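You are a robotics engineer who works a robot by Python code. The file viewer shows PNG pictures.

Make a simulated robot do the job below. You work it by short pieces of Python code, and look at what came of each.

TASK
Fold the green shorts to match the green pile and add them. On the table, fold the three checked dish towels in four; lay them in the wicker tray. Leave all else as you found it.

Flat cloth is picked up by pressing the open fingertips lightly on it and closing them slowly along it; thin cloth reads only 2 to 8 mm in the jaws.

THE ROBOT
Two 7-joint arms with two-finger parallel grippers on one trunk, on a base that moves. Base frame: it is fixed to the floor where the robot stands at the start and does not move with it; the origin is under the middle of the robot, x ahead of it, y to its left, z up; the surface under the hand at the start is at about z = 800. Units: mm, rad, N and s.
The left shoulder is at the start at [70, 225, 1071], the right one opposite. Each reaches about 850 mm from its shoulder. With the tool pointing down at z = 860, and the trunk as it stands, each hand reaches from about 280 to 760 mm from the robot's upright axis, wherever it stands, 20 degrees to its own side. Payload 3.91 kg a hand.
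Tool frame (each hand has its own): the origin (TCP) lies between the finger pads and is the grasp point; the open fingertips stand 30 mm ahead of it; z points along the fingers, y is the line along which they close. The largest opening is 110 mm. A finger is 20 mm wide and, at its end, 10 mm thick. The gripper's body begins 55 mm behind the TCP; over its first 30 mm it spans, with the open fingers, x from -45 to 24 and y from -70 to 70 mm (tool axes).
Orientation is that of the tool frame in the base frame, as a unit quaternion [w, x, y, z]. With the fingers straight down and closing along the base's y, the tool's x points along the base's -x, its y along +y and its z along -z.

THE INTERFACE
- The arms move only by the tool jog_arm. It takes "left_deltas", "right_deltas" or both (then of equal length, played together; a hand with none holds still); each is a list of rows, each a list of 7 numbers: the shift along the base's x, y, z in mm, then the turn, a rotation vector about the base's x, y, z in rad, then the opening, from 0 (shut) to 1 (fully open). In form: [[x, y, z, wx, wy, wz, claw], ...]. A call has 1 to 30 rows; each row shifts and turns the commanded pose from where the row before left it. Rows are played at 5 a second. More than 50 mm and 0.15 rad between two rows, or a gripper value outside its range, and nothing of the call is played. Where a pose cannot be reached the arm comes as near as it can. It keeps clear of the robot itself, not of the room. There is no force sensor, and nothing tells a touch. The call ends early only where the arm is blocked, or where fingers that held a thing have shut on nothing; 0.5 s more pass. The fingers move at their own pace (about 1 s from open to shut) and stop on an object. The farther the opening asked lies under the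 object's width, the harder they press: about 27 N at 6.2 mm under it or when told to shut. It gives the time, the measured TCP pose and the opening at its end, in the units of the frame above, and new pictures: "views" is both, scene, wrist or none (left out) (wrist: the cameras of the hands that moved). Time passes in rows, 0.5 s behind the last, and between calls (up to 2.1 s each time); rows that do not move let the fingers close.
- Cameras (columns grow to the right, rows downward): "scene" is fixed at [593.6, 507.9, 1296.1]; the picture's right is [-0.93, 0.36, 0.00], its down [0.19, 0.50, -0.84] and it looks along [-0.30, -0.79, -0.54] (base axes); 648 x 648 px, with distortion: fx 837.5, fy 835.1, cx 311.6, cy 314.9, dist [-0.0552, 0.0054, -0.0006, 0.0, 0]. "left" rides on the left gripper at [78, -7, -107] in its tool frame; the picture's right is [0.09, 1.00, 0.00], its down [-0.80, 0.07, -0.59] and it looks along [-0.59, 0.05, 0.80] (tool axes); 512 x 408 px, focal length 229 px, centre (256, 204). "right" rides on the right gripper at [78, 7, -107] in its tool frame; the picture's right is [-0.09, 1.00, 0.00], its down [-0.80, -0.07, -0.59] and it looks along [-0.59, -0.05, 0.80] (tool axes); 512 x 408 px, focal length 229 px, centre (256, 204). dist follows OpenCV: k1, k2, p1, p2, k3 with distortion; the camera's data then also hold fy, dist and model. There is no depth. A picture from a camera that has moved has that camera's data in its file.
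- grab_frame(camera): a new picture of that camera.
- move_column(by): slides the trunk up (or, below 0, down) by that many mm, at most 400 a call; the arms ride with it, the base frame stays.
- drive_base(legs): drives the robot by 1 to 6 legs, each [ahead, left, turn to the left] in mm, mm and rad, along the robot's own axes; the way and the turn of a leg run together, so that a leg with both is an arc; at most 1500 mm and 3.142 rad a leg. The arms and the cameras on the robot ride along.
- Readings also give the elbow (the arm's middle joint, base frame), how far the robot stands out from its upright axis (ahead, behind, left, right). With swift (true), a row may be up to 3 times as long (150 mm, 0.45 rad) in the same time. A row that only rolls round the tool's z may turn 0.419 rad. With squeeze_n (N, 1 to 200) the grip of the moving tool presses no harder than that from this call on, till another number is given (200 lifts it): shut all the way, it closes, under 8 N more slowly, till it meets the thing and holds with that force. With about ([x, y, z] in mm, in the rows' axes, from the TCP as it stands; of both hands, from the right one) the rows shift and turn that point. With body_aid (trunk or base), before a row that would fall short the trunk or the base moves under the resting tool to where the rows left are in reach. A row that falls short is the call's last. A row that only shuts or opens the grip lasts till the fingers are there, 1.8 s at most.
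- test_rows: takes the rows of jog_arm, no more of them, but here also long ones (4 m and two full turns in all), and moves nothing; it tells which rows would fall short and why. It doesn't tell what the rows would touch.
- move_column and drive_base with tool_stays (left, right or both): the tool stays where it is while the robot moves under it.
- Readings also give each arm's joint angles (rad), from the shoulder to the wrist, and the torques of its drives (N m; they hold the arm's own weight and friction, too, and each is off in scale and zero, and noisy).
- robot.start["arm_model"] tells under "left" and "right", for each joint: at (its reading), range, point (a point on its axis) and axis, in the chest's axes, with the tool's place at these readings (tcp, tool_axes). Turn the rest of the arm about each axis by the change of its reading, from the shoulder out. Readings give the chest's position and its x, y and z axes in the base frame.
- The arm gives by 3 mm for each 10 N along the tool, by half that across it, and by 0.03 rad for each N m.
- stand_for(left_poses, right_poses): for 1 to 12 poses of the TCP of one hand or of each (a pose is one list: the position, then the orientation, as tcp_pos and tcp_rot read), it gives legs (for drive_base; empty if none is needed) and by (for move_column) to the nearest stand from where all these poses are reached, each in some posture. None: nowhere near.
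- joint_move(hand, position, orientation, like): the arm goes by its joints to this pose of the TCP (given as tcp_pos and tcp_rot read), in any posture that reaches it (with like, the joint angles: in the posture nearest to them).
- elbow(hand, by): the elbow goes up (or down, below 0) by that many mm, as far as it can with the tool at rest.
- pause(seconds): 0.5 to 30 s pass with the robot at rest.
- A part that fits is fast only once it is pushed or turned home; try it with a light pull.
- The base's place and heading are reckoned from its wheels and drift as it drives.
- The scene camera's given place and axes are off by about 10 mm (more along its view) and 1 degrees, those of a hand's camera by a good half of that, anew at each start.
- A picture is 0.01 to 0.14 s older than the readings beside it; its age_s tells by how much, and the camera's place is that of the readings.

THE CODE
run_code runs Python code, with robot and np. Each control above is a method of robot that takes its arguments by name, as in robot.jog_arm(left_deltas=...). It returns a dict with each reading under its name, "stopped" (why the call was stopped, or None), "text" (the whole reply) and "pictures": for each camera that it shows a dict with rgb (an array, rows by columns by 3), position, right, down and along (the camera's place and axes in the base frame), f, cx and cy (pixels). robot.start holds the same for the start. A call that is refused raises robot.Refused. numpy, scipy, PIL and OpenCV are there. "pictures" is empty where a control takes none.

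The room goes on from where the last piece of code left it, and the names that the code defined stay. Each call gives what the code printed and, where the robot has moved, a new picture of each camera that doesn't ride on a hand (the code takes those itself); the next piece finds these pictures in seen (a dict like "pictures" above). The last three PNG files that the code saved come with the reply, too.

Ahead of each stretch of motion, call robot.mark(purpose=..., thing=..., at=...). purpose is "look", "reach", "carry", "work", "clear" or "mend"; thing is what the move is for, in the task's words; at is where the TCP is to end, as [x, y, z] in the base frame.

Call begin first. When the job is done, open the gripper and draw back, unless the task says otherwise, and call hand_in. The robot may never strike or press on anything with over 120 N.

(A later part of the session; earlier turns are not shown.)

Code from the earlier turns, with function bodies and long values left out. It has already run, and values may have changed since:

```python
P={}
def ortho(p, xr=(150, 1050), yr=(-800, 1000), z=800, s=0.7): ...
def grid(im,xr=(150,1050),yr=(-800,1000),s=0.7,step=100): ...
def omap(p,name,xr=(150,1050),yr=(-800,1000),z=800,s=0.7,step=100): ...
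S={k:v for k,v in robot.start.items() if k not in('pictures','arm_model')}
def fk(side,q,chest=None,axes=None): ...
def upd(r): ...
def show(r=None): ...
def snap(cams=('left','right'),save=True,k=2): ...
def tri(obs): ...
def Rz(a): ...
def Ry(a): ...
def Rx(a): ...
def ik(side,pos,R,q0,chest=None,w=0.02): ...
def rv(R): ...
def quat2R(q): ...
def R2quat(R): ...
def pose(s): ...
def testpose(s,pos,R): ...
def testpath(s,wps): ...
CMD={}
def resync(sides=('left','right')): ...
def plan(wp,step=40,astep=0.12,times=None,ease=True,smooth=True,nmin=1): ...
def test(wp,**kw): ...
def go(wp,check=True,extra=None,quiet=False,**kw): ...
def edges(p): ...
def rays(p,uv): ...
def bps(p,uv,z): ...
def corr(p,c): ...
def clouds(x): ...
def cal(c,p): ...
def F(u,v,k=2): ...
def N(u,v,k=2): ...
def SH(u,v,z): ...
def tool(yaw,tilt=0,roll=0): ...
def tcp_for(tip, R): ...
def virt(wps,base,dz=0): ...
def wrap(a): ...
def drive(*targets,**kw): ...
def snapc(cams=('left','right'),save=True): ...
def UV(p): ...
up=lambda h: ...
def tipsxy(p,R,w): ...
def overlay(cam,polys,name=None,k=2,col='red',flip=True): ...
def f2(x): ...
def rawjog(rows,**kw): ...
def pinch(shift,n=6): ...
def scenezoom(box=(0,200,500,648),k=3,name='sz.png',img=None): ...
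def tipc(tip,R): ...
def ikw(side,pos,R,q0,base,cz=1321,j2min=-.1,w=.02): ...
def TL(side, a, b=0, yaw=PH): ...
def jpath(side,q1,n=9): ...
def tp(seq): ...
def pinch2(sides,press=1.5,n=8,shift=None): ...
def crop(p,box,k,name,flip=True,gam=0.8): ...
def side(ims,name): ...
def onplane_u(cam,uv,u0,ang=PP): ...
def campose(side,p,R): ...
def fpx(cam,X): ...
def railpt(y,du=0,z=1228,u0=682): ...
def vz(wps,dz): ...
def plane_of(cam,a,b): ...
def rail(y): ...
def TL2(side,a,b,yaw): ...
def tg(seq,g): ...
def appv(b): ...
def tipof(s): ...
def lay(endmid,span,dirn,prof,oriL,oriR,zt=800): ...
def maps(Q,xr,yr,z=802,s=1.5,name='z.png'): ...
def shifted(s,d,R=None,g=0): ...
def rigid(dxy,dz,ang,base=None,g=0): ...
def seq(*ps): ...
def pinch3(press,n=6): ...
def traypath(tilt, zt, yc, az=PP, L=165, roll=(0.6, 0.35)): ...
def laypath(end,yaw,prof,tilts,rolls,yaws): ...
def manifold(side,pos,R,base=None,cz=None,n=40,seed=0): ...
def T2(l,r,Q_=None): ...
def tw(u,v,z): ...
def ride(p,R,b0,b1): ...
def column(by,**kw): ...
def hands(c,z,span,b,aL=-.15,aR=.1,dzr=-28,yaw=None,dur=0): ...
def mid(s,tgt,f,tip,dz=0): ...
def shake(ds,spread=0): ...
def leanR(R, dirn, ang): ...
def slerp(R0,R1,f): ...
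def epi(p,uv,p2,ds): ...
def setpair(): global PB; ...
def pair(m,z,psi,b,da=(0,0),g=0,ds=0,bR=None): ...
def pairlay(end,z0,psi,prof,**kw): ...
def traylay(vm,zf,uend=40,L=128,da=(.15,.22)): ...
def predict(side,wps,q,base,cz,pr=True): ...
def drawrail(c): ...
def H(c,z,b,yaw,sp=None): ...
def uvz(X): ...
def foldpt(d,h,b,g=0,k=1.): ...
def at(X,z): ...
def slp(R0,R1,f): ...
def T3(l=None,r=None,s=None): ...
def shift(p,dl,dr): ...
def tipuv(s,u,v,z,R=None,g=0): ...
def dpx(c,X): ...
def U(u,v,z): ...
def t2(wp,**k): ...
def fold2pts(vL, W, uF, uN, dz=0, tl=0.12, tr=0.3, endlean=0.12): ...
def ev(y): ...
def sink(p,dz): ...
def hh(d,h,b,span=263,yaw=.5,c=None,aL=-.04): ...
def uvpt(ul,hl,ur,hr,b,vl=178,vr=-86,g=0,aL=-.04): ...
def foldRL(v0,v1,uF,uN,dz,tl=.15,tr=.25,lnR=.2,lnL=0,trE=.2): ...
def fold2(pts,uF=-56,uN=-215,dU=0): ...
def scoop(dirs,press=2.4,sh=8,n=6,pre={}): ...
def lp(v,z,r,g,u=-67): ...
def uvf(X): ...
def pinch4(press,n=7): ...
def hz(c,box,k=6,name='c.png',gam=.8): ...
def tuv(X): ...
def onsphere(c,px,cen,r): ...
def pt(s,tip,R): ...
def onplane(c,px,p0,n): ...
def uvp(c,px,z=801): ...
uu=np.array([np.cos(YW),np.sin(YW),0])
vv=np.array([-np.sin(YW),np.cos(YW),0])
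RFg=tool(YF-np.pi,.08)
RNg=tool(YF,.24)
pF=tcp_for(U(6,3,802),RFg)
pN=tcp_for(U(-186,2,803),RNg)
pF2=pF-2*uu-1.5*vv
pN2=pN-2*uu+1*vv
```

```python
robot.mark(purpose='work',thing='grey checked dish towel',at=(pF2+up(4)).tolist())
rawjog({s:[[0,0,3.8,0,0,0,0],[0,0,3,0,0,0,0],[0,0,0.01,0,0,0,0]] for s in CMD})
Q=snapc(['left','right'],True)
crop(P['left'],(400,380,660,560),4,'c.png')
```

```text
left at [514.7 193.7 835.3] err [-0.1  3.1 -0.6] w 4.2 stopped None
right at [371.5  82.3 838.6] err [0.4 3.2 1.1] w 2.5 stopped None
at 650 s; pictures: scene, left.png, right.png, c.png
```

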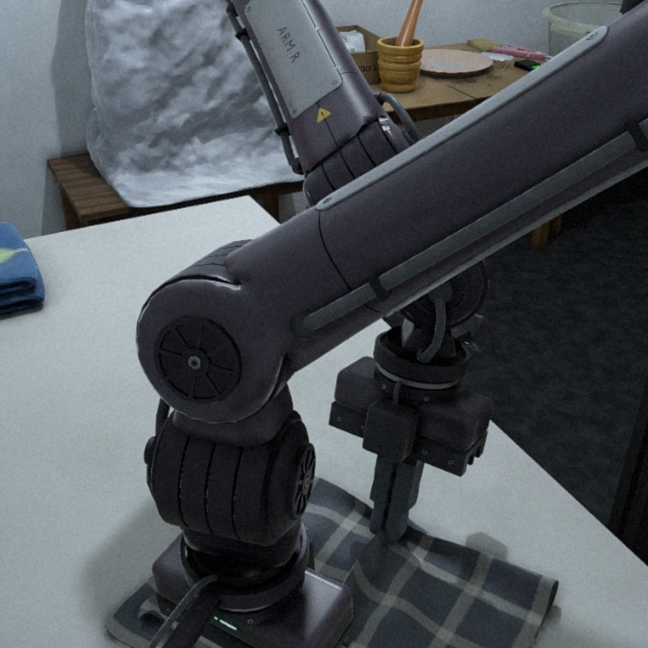

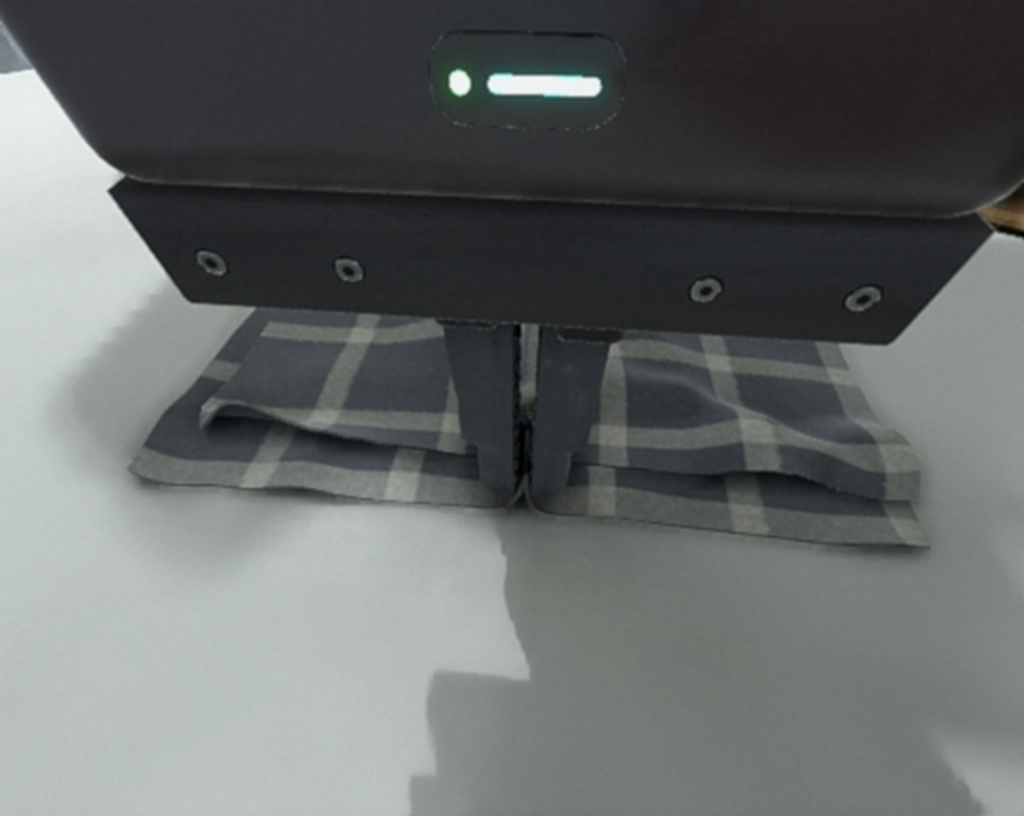

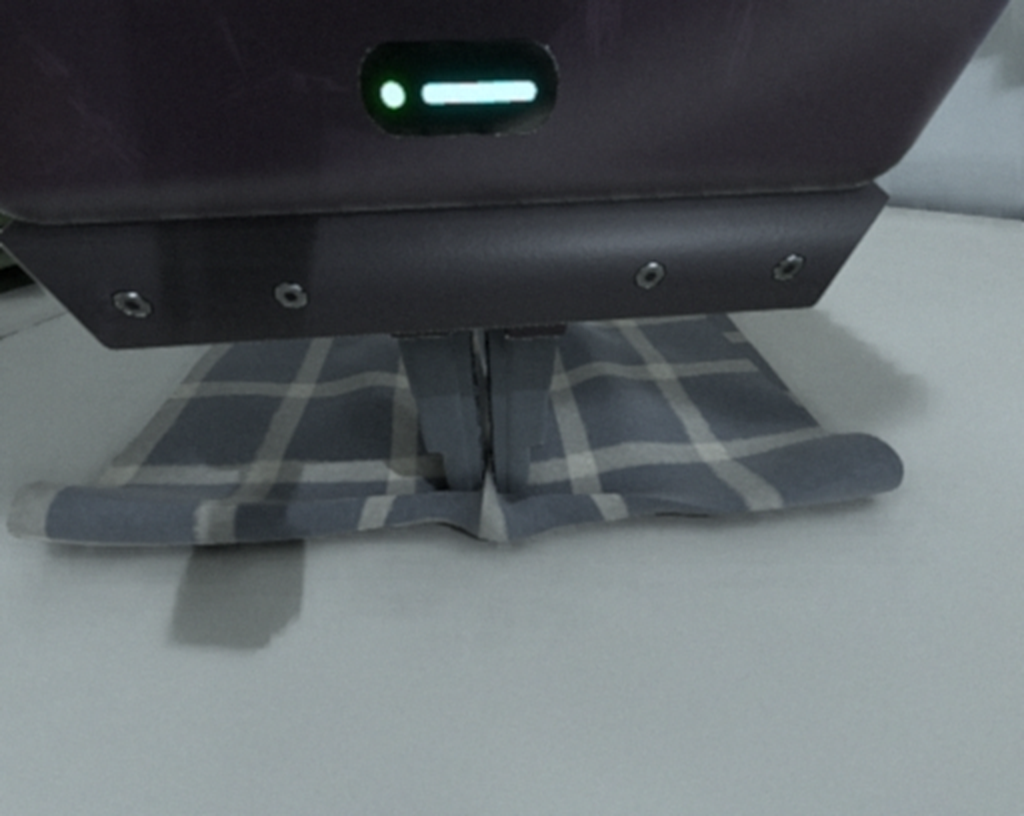

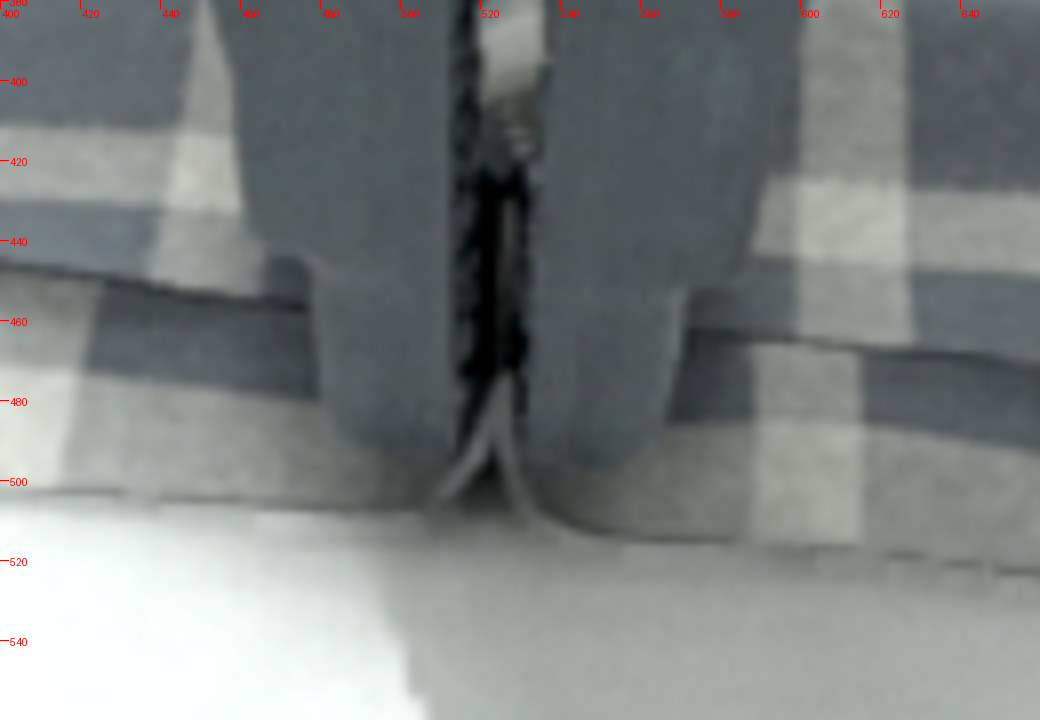

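```python
setpair(); m0=PB['mid'].copy(); psi=PB['psi']
END=np.array([425,135]); PS=1.3
A1=[pair(m0+[2,-1,0],845,psi+.01,0),pair(m0+[12,-8,0],895,psi+.08,.03),pair(m0+[40,-20,0],948,psi+.3,.1)]
A2=pairlay(END,800,PS,[(128,148,.3)])
A3=pairlay(END,800,PS,[(112,131,.33),(80,114,.38),(38,82,.44),(0,44,.48),(-24,16,.5)])
print(t2({s:[a[s] for a in A1+A2+A3] for s in CMD}))
robot.mark(purpose='work',thing='grey checked dish towel',at=A2[-1]['left'][0].tolist())
go({s:[a[s] for a in A1[:2]] for s in CMD},step=20,astep=.09)
Q=snapc(['scene','left','right'],True)
```

```text
0.6592954139184914 172.32513166923653 [444.827 136.307 807.198] -2.3778793245796805
ok
left 6 rows; at [520.7 191.4 923.7] err [-0.9  2.7 -0. ] rot [0.004 0.004 0.001] w 4.2 q [1.381, 0.072, -2.03, 1.005, -1.051, 0.161, -0.093]
right 6 rows; at [387.3  68.7 926. ] err [-0.   2.7  0.7] rot [ 0.003 -0.001 -0.001] w 2.2 q [0.958, 0.574, -1.628, 1.887, -1.117, -0.792, 2.201]
at 652 s; pictures: scene, scene.png, left.png, right.png
```

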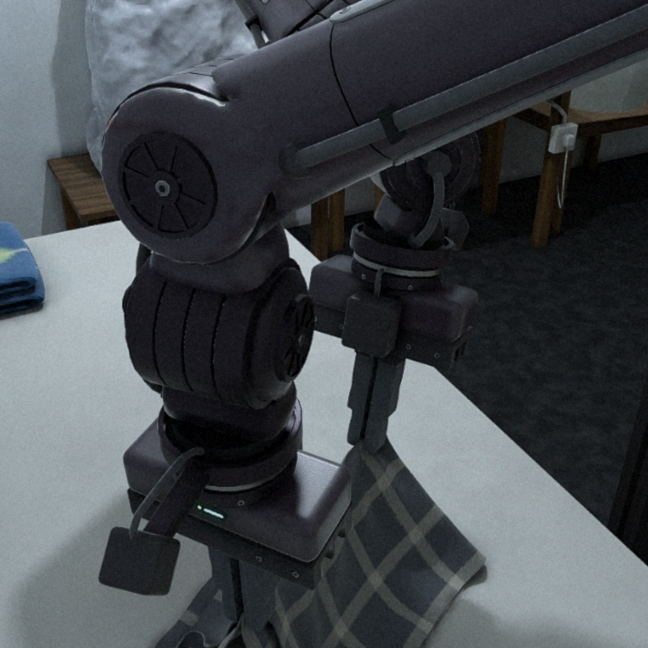

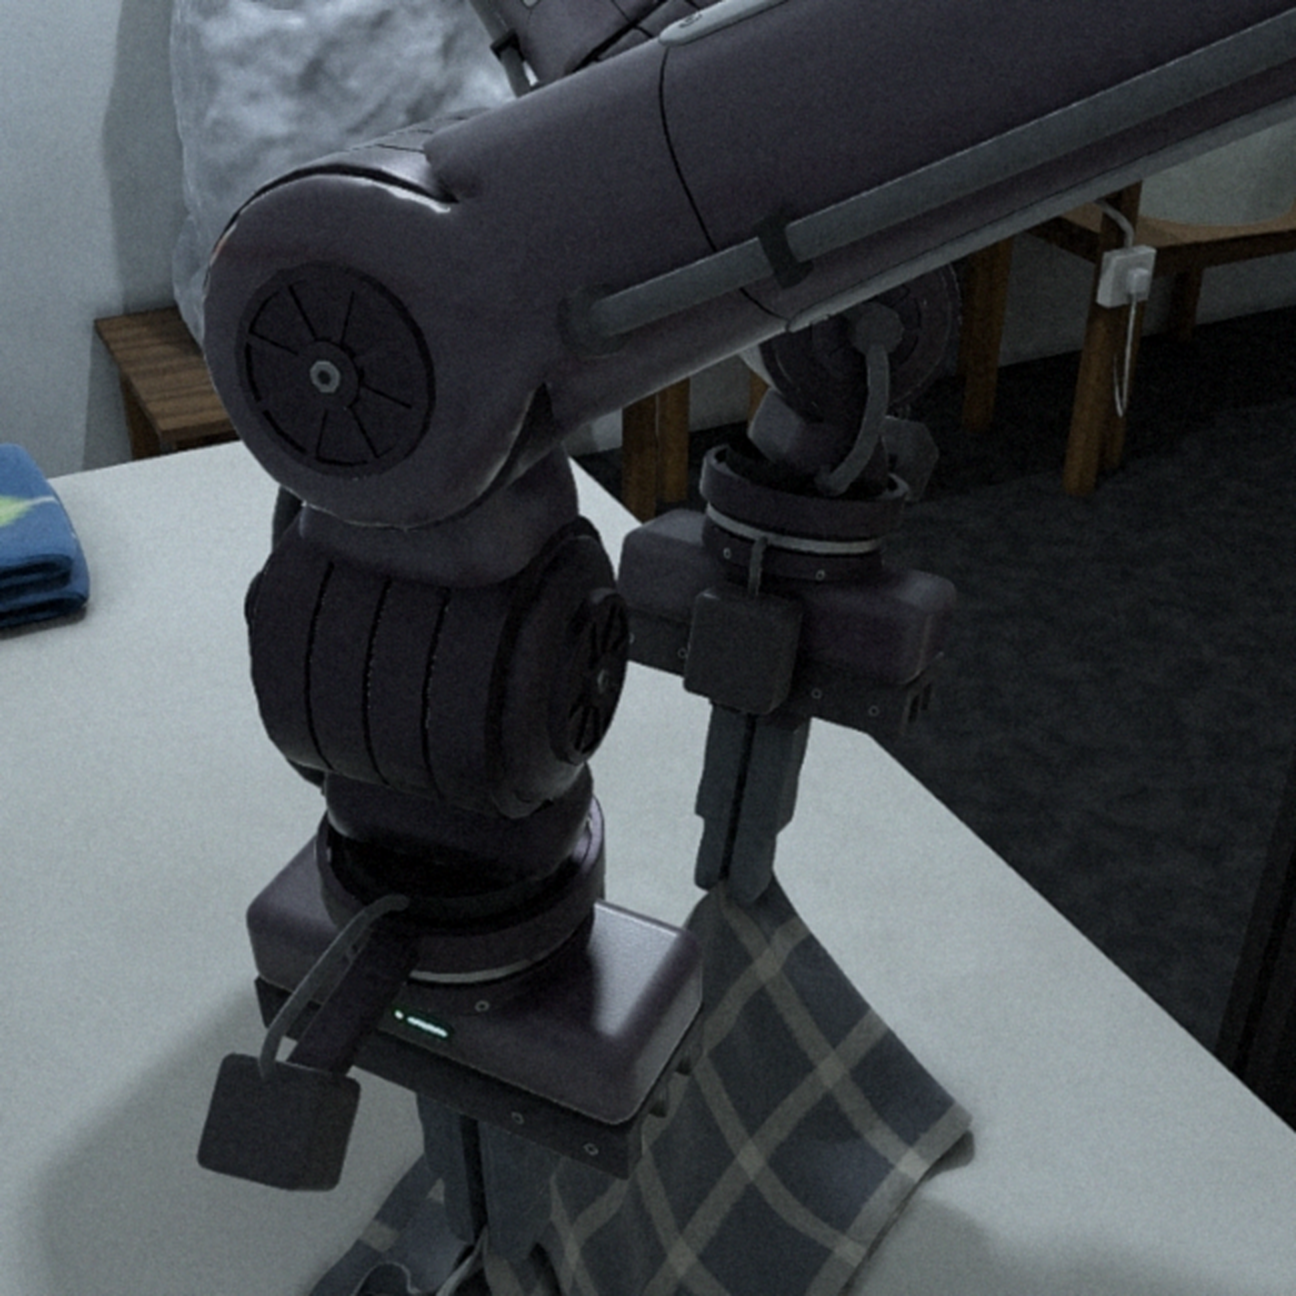

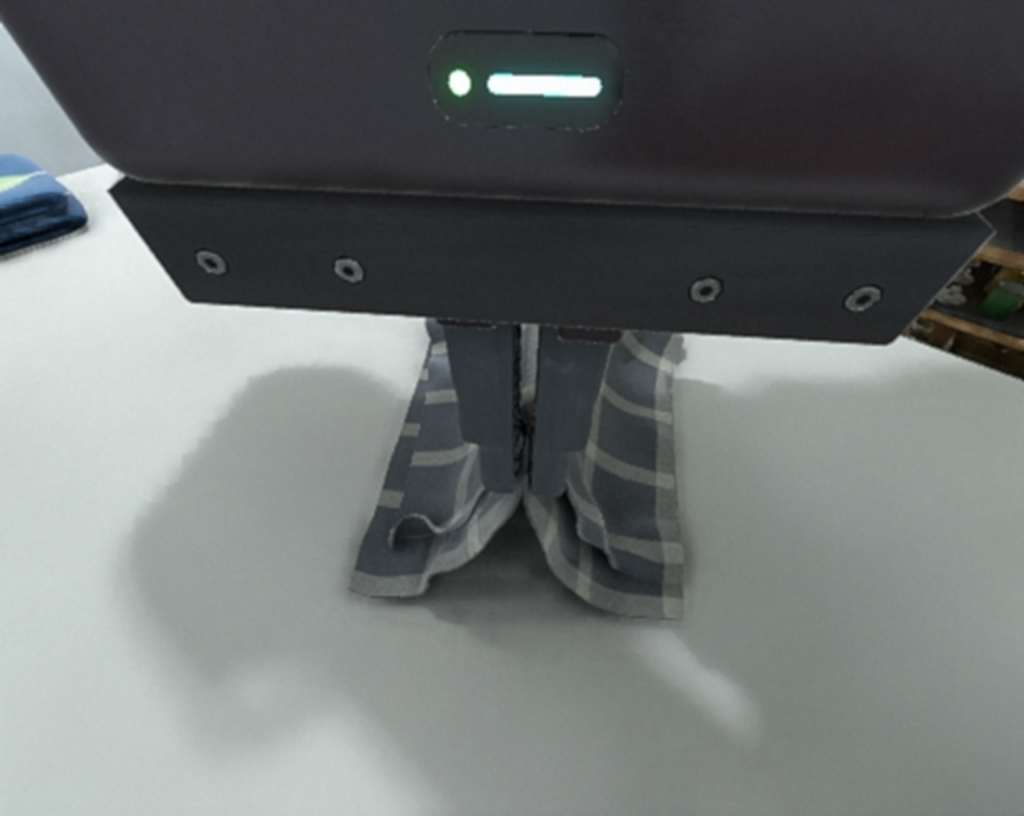

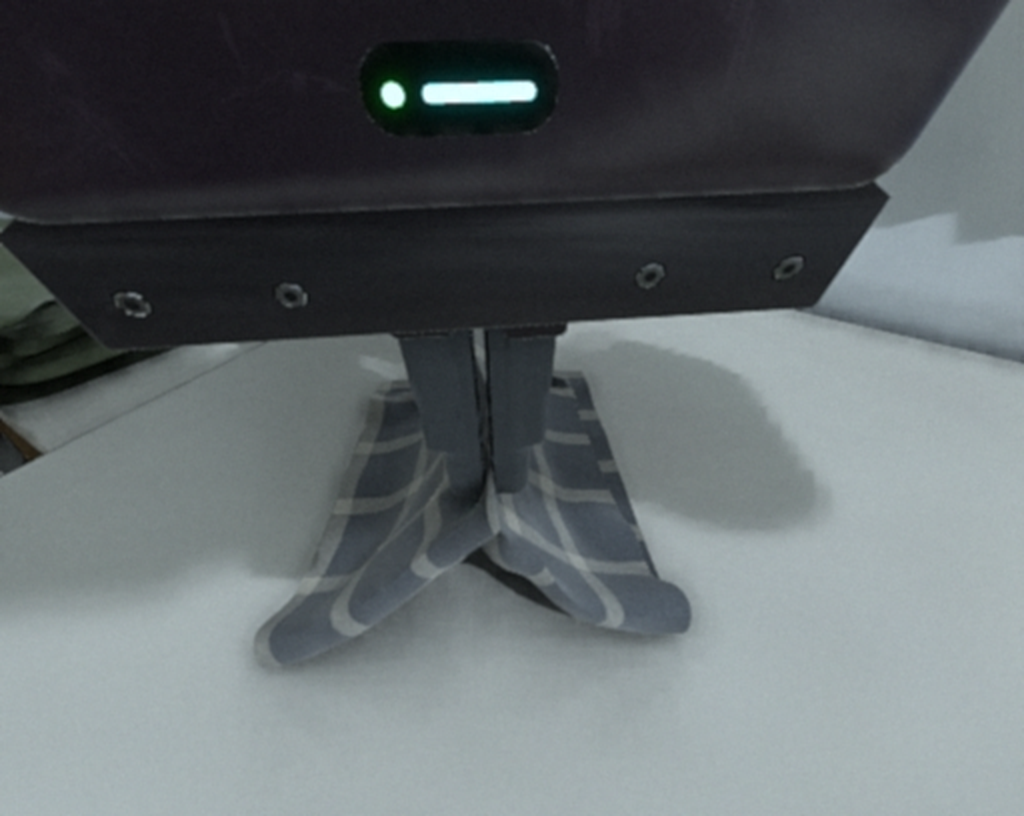

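```python
go({s:[a[s] for a in A1[2:]+A2] for s in CMD},step=24,astep=.09)
Q=snapc(['scene','left','right'],True)
```

```text
left 9 rows; at [562.5 191.2 974.6] err [-1.   2.7 -0.8] rot [-0.001  0.003  0.001] w 3.5 q [1.379, 0.304, -1.833, 1.283, -0.904, -0.138, 0.41]
right 9 rows; at [515.6  16.4 977.3] err [0.5 3.2 0.3] rot [-0.001 -0.006 -0.002] w 2.0 q [1.168, 0.792, -1.646, 1.869, -0.99, -0.661, 1.377]
at 656 s; pictures: scene, scene.png, left.png, right.png
```

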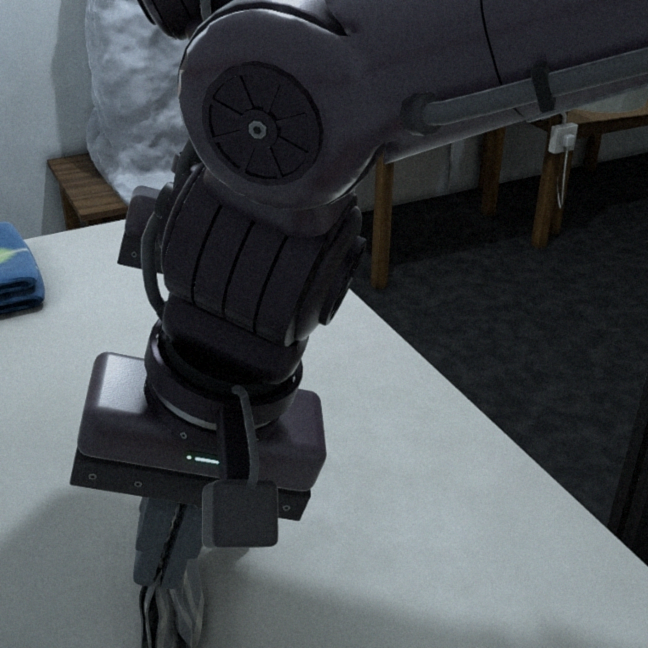

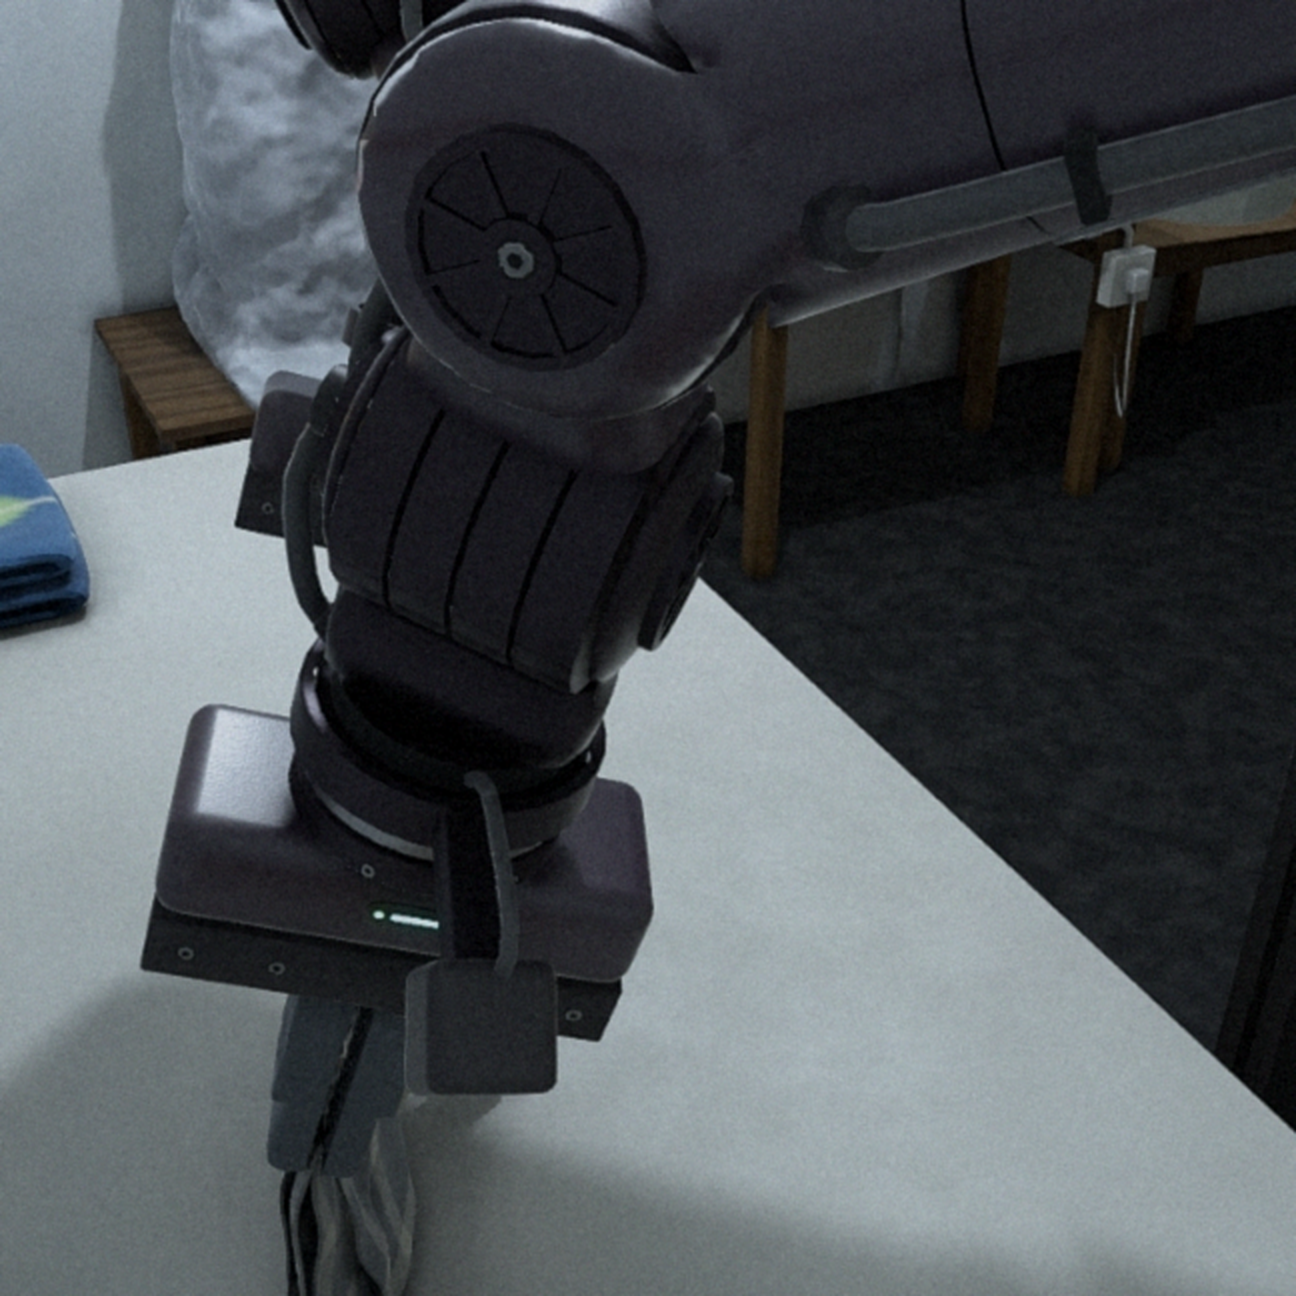

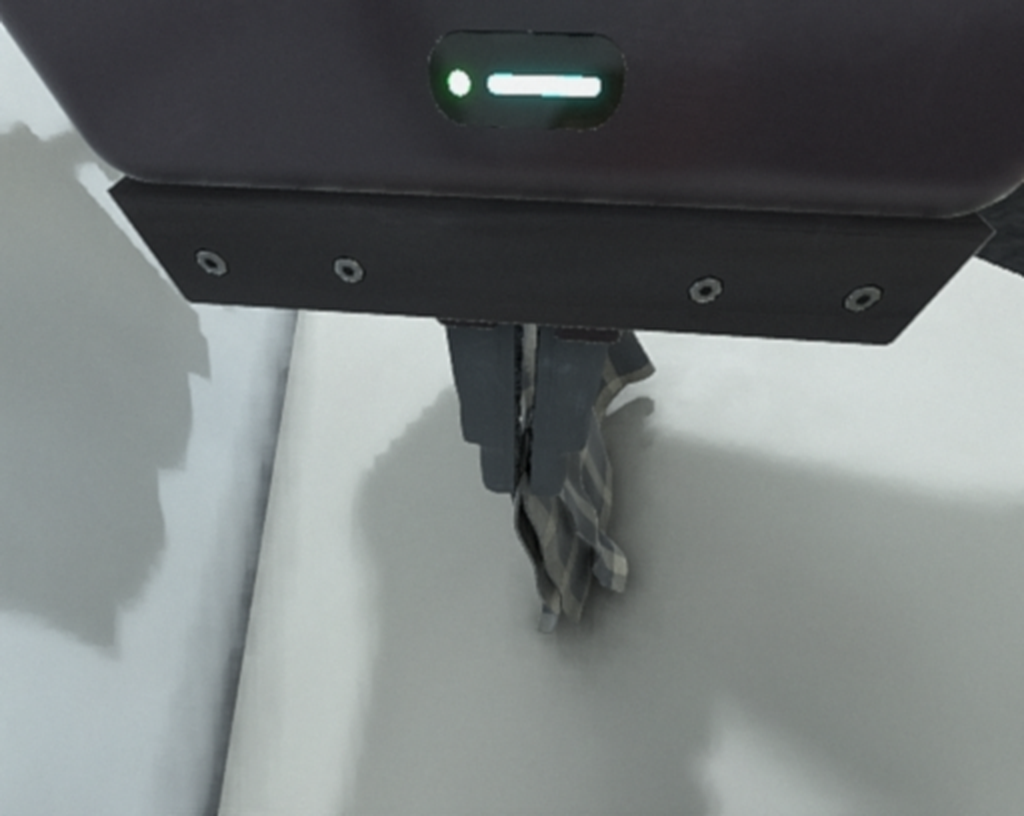

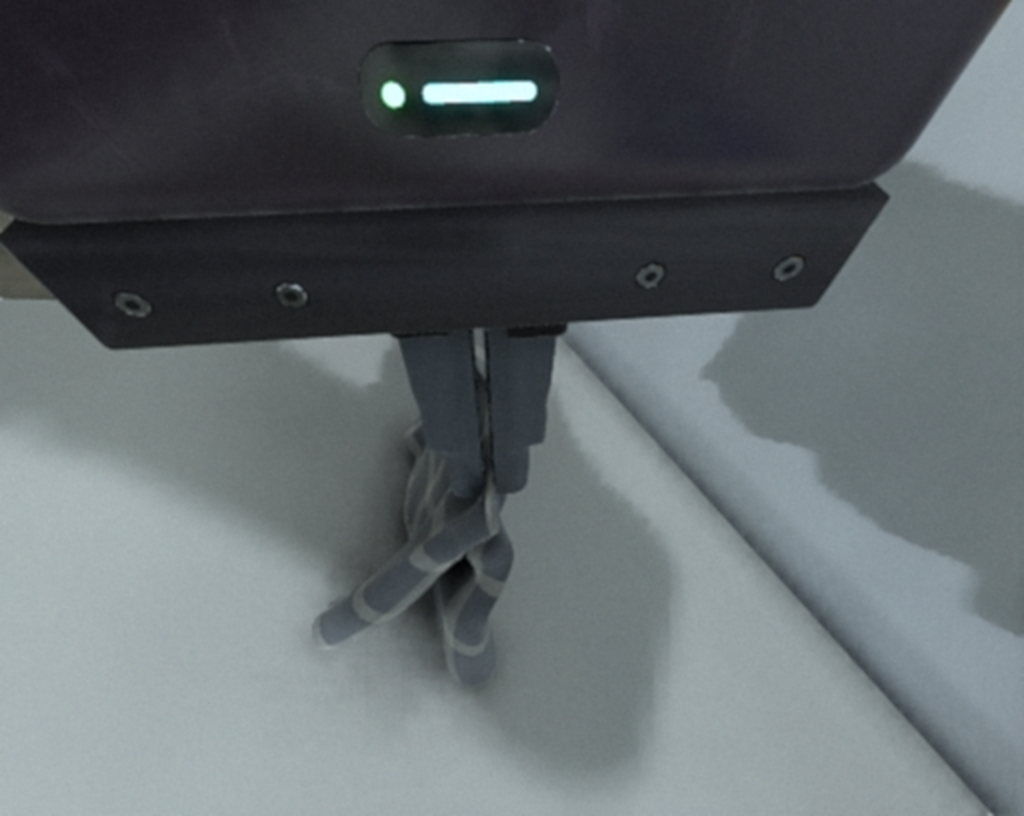

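```python
trd=np.array([np.sin(PS),-np.cos(PS)]); ed=np.array([np.cos(PS),np.sin(PS)])
def dez(X): return np.array([(X[:2]-END)@trd,(X[:2]-END)@ed,X[2]-800]).round(0)
for l,r in [((652,372),(320,638)),((622,585),(410,436))]:
    X,e=T3(l=l,r=r); print(dez(X),e)
print(dez(tipof('left')),dez(tipof('right')))
A2b=pairlay(END,800,PS,[(128,150,.85)])
A3=pairlay(END,800,PS,[(106,132,.85),(74,113,.78),(36,82,.68),(0,46,.58),(-22,18,.52)])
print(t2({s:[a[s] for a in A2b+A3] for s in CMD}))
el=predict('left',[a['left'] for a in A2b+A3],S['left_joint angles'],S['robot x, y, heading'],S['chest position'][2])
```

```text
[ 79. -81.  15.] 0.2
[110.  76.   9.] 0.5
[128.  86. 147.] [128. -86. 149.]
ok
left [550. 192. 969.] [ 1.24  0.59 -2.    1.62 -0.05 -0.46  0.07] 0.0 [ 228.  472. 1299.]
left [529. 198. 951.] [ 1.2   0.62 -2.04  1.65  0.03 -0.47  0.03] 0.0 [ 218.  478. 1292.]
left [500. 206. 933.] [ 1.19  0.66 -2.07  1.69 -0.01 -0.48  0.04] 0.0 [ 209.  485. 1292.]
left [465. 216. 904.] [ 1.17  0.68 -2.09  1.7  -0.07 -0.49  0.06] 0.0 [ 202.  488. 1287.]
left [433. 225. 870.] [ 1.13  0.67 -2.12  1.68 -0.12 -0.48  0.09] 0.0 [ 199.  486. 1278.]
left [413. 230. 843.] [ 1.09  0.65 -2.13  1.63 -0.14 -0.46  0.1 ] 0.0 [ 198.  482. 1268.]
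at 656 s; pictures: scene
```

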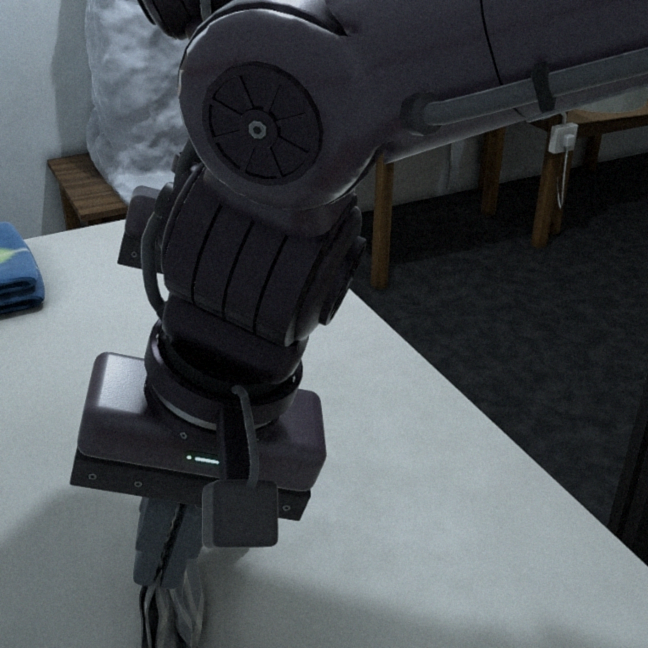

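```python
A2b=pairlay(END,800,PS,[(134,154,.9)])
go({s:[a[s] for a in A2b] for s in CMD},step=24,astep=.12)
Q=snapc(['scene','left','right'],True)
```

```text
left 6 rows; at [555.  193.7 970.8] err [-0.2  2.9 -0.6] rot [-0.003  0.008 -0.001] w 3.2 q [1.22, 0.595, -1.997, 1.616, 0.012, -0.457, 0.024]
right 6 rows; at [507.6  18.9 974. ] err [0.4 3.5 0.6] rot [-0.001  0.004 -0.003] w 2.0 q [1.237, 0.618, -2.068, 1.927, -0.557, -1.386, 1.264]
at 659 s; pictures: scene, scene.png, left.png, right.png
```

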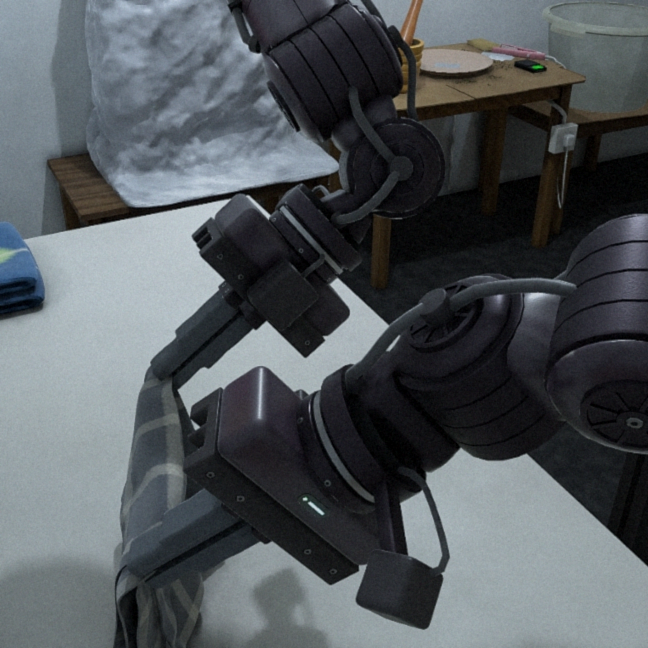

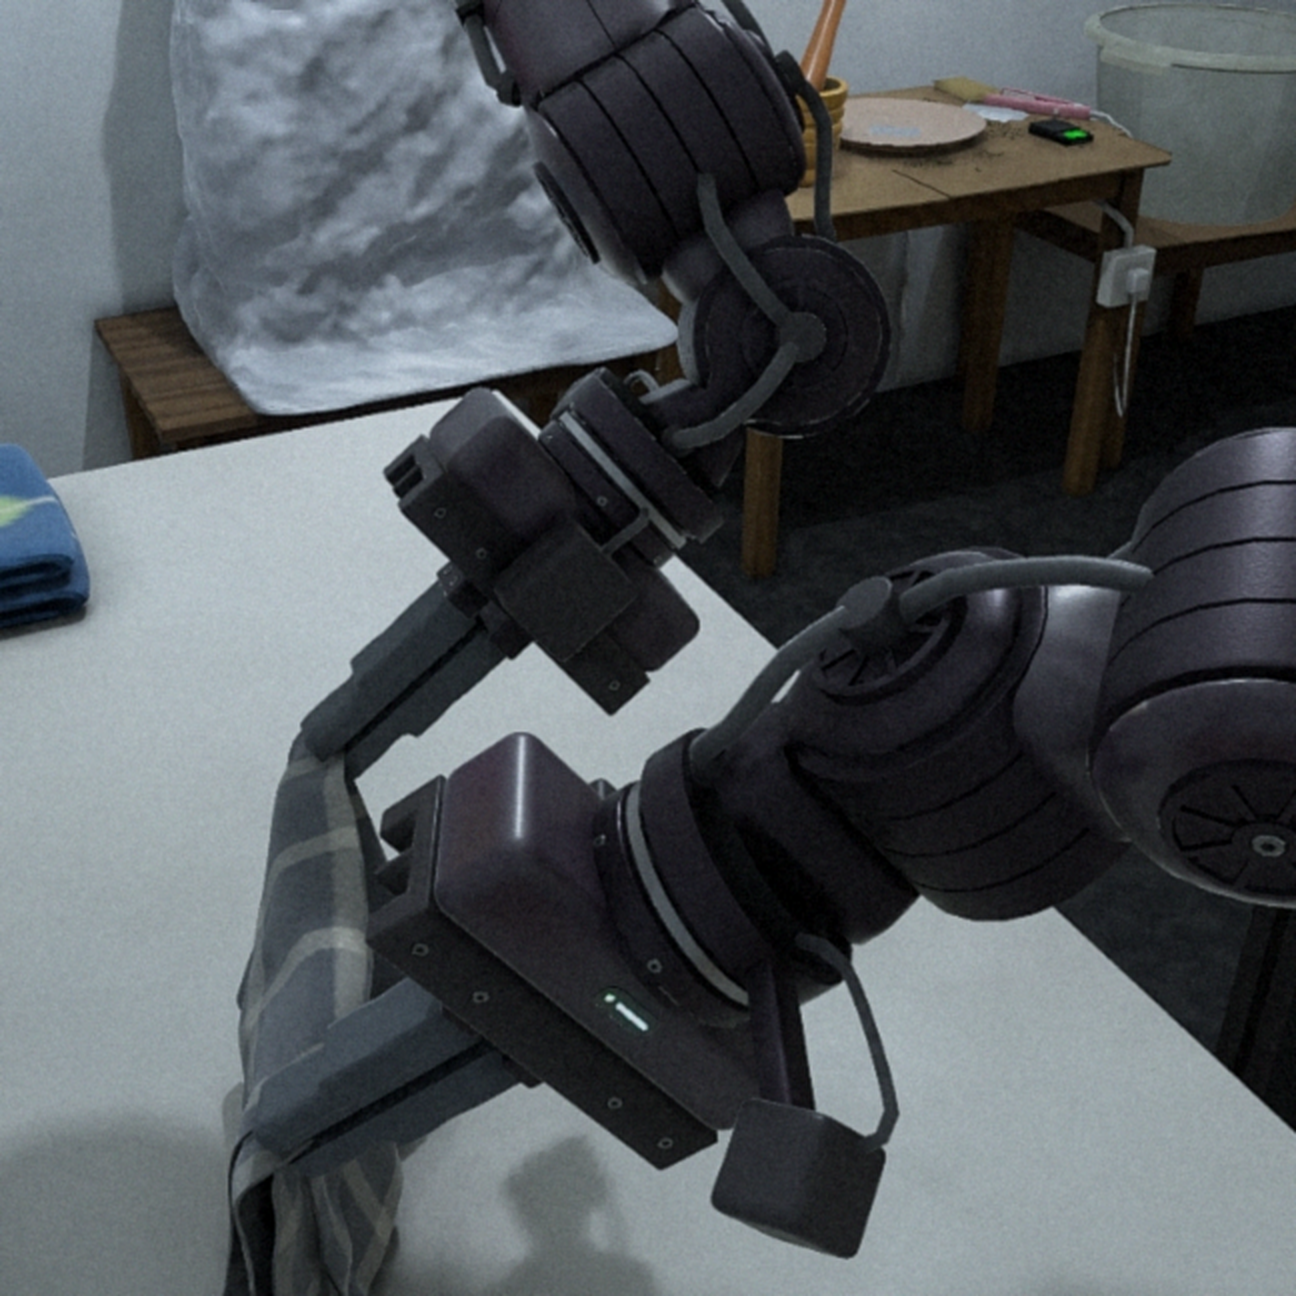

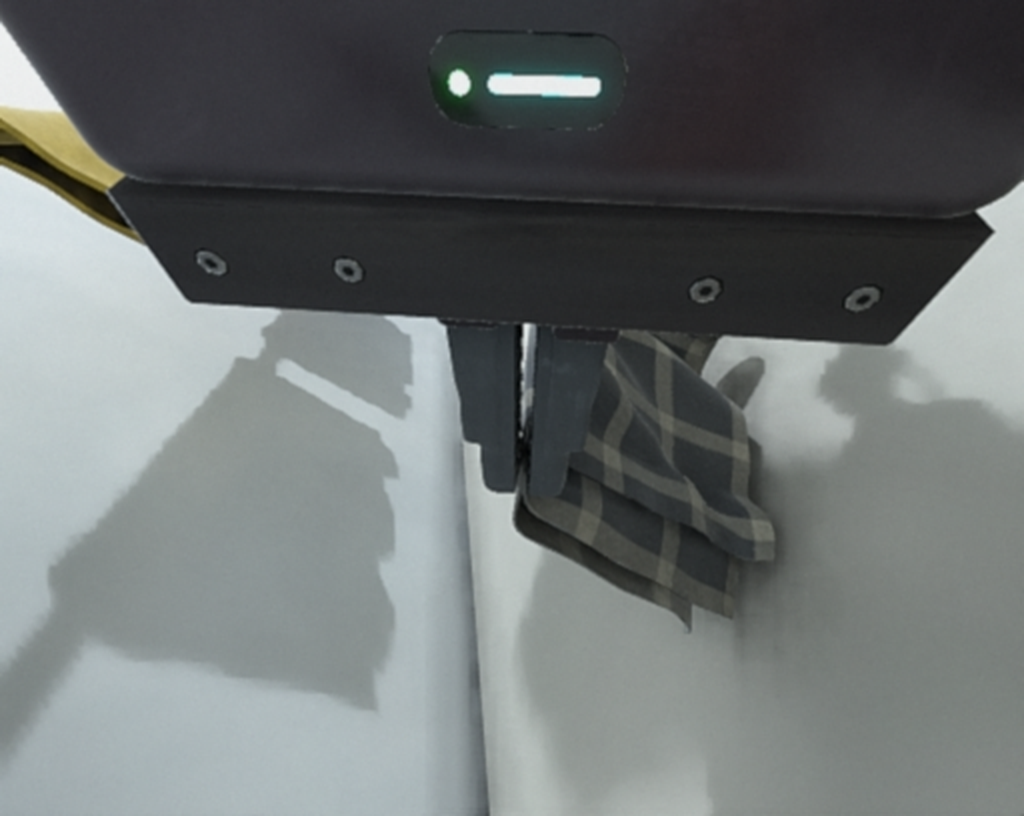

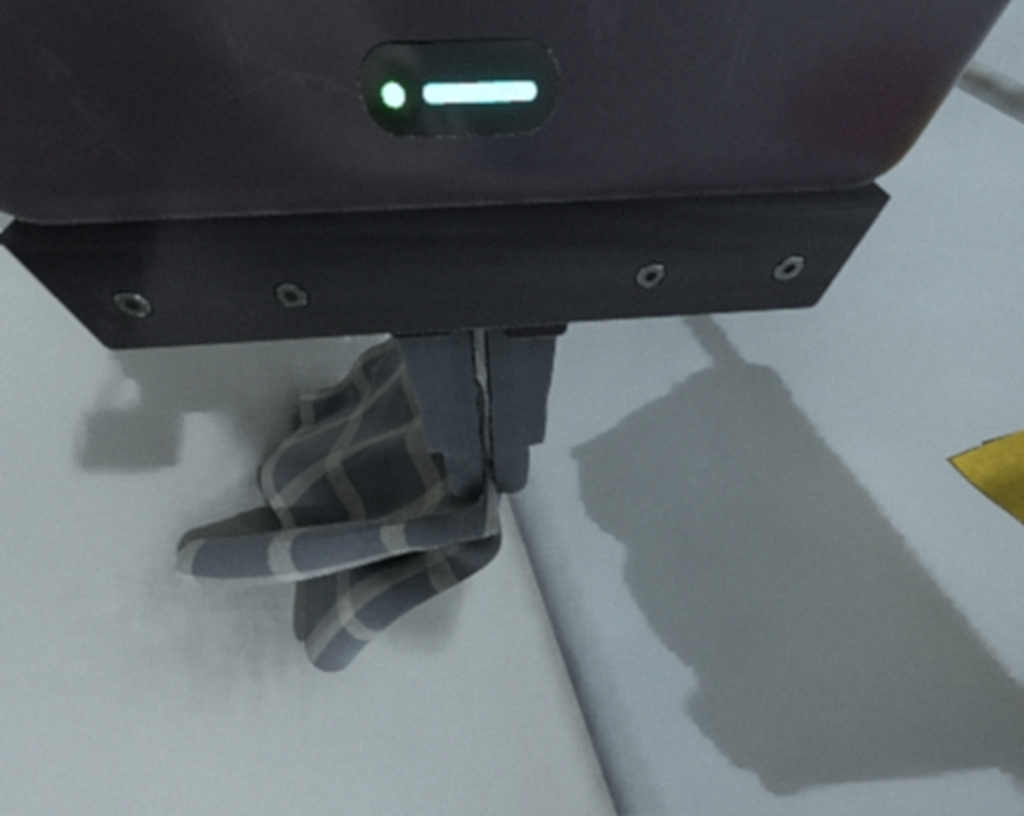

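```python
for px,r in [((183,565),141),((328,668),143),((265,482),160)]: print(px,dez(onsphere('right',px,tipof('right'),r)))
X,e=T3(l=(772,548),r=(305,410)); print('top near corner',dez(X),e)
X,e=T3(l=(745,412),r=(263,480)); print('bulge',dez(X),e)
for px,r in [((733,615),138),((690,630),135)]: print(px,dez(onsphere('left',px,tipof('left'),r)))
print(dez(tipof('left')),dez(tipof('right')))
crop(P['right'],(150,320,540,700),3,'c.png',gam=.6); crop(P['left'],(490,320,800,650),3,'d.png',gam=.6)
```

```text
(183, 565) [ 98. -72.  20.]
(328, 668) [176. -94.  19.]
(265, 482) [117. -12.  15.]
top near corner [125.  66.   4.] 1.8
bulge [114. -11.  14.] 1.4
(733, 615) [143.  97.  16.]
(690, 630) [162. 103.  22.]
[134.  86. 153.] [134. -86. 155.]
at 659 s; pictures: c.png, d.png
```

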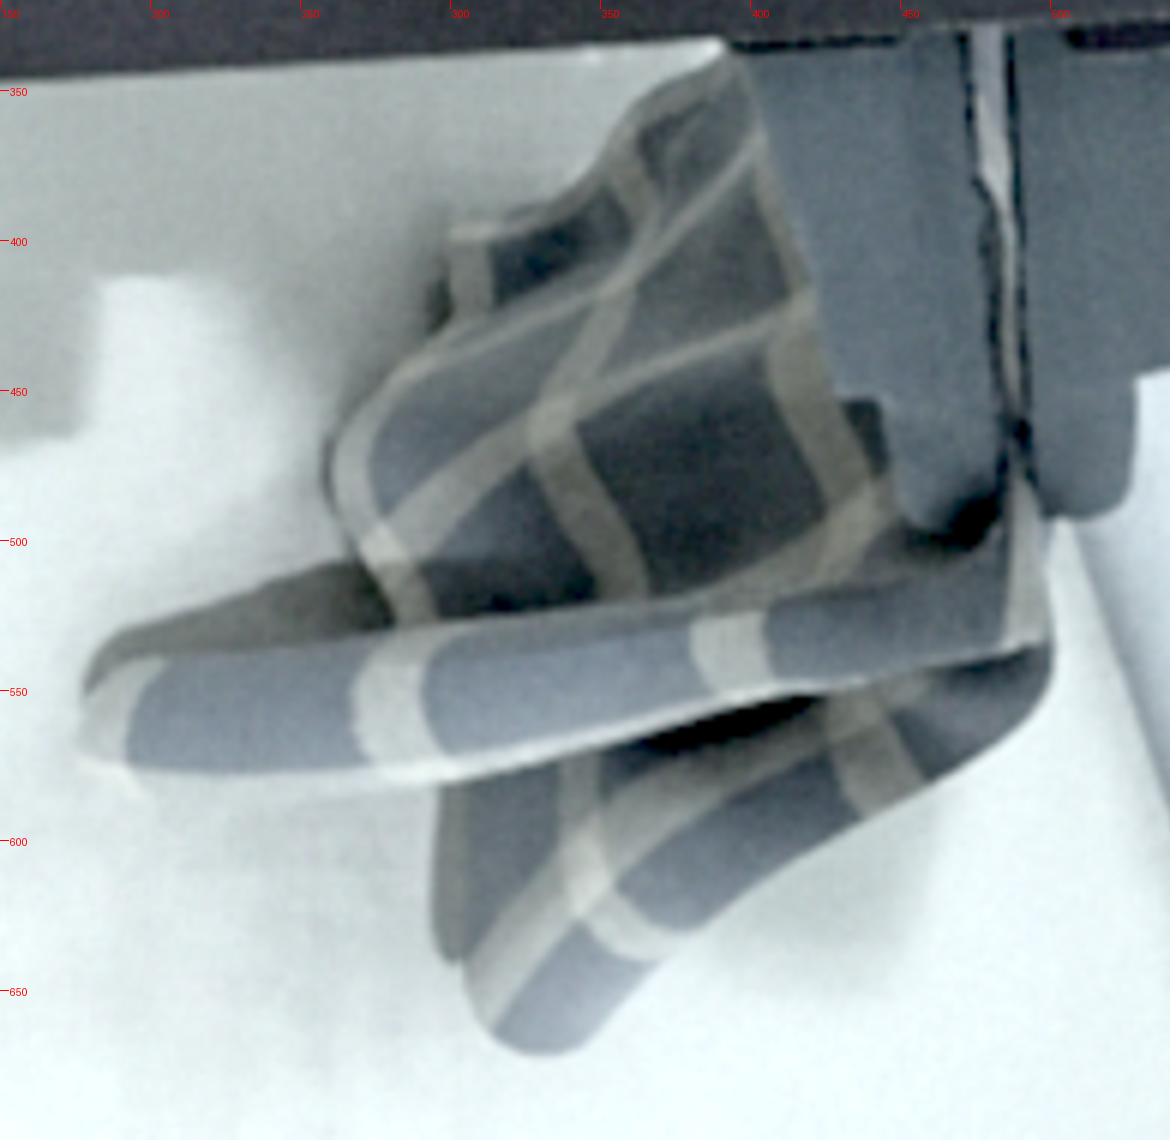

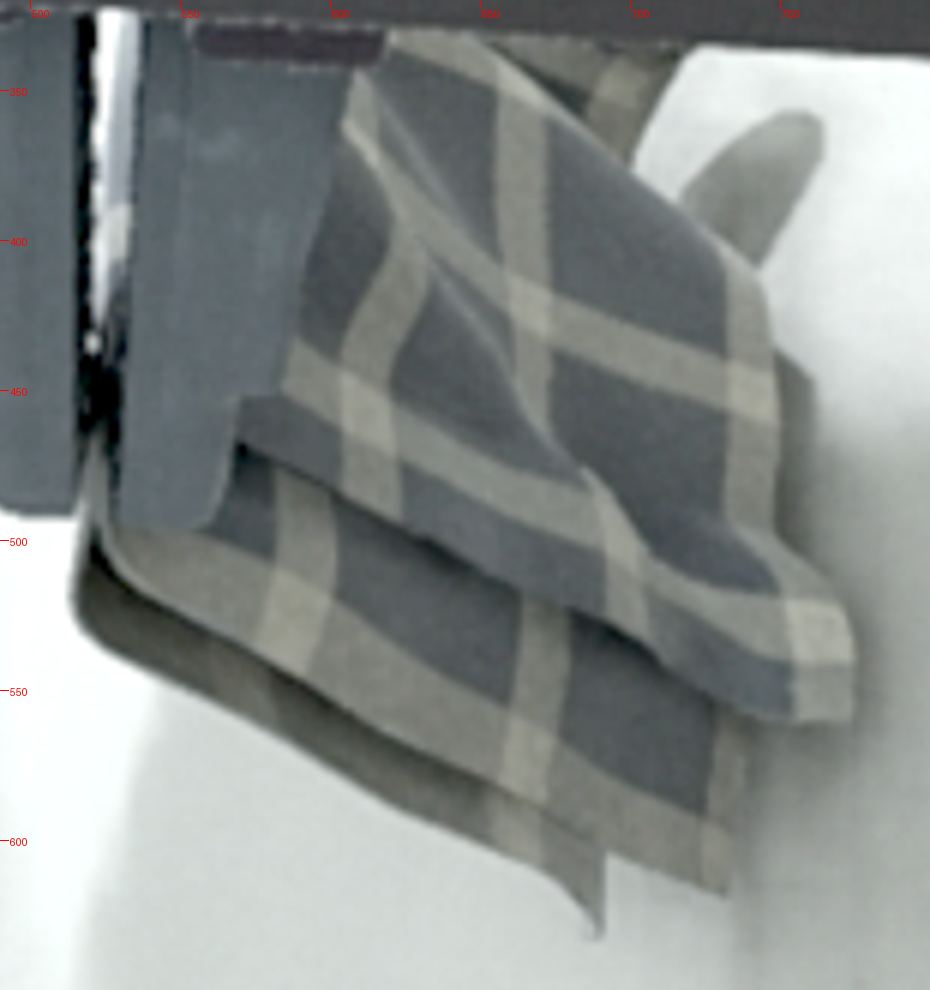

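```python
A3=pairlay(END,800,PS,[(124,135,.9),(92,133,.88),(55,127,.85),(15,108,.78),(-18,78,.68),(-40,45,.58),(-52,18,.52)])
print(t2({s:[a[s] for a in A3] for s in CMD}))
el=predict('left',[a['left'] for a in A3],S['left_joint angles'],S['robot x, y, heading'],S['chest position'][2],pr=False); print(el.round())
robot.mark(purpose='work',thing='grey checked dish towel',at=A3[-1]['left'][0].tolist())
go({s:[a[s] for a in A3[:3]] for s in CMD},step=20,astep=.09)
Q=snapc(['scene','left','right'],True)
```

```text
ok
[[ 222.  470. 1285.]
 [ 207.  485. 1289.]
 [ 189.  499. 1293.]
 [ 175.  508. 1293.]
 [ 171.  509. 1289.]
 [ 175.  503. 1280.]
 [ 180.  495. 1270.]]
left 6 rows; at [479.2 215.6 945.1] err [-0.8  4.  -0.4] rot [-0.003 -0.002  0.001] w 3.2 q [1.18, 0.742, -2.1, 1.785, 0.141, -0.504, -0.08]
right 6 rows; at [432.1  39.5 948.3] err [0.1 3.3 0.8] rot [-0.003 -0.007 -0.003] w 2.0 q [1.058, 0.536, -2.032, 1.948, -0.515, -1.546, 1.253]
at 661 s; pictures: scene, scene.png, left.png, right.png
```

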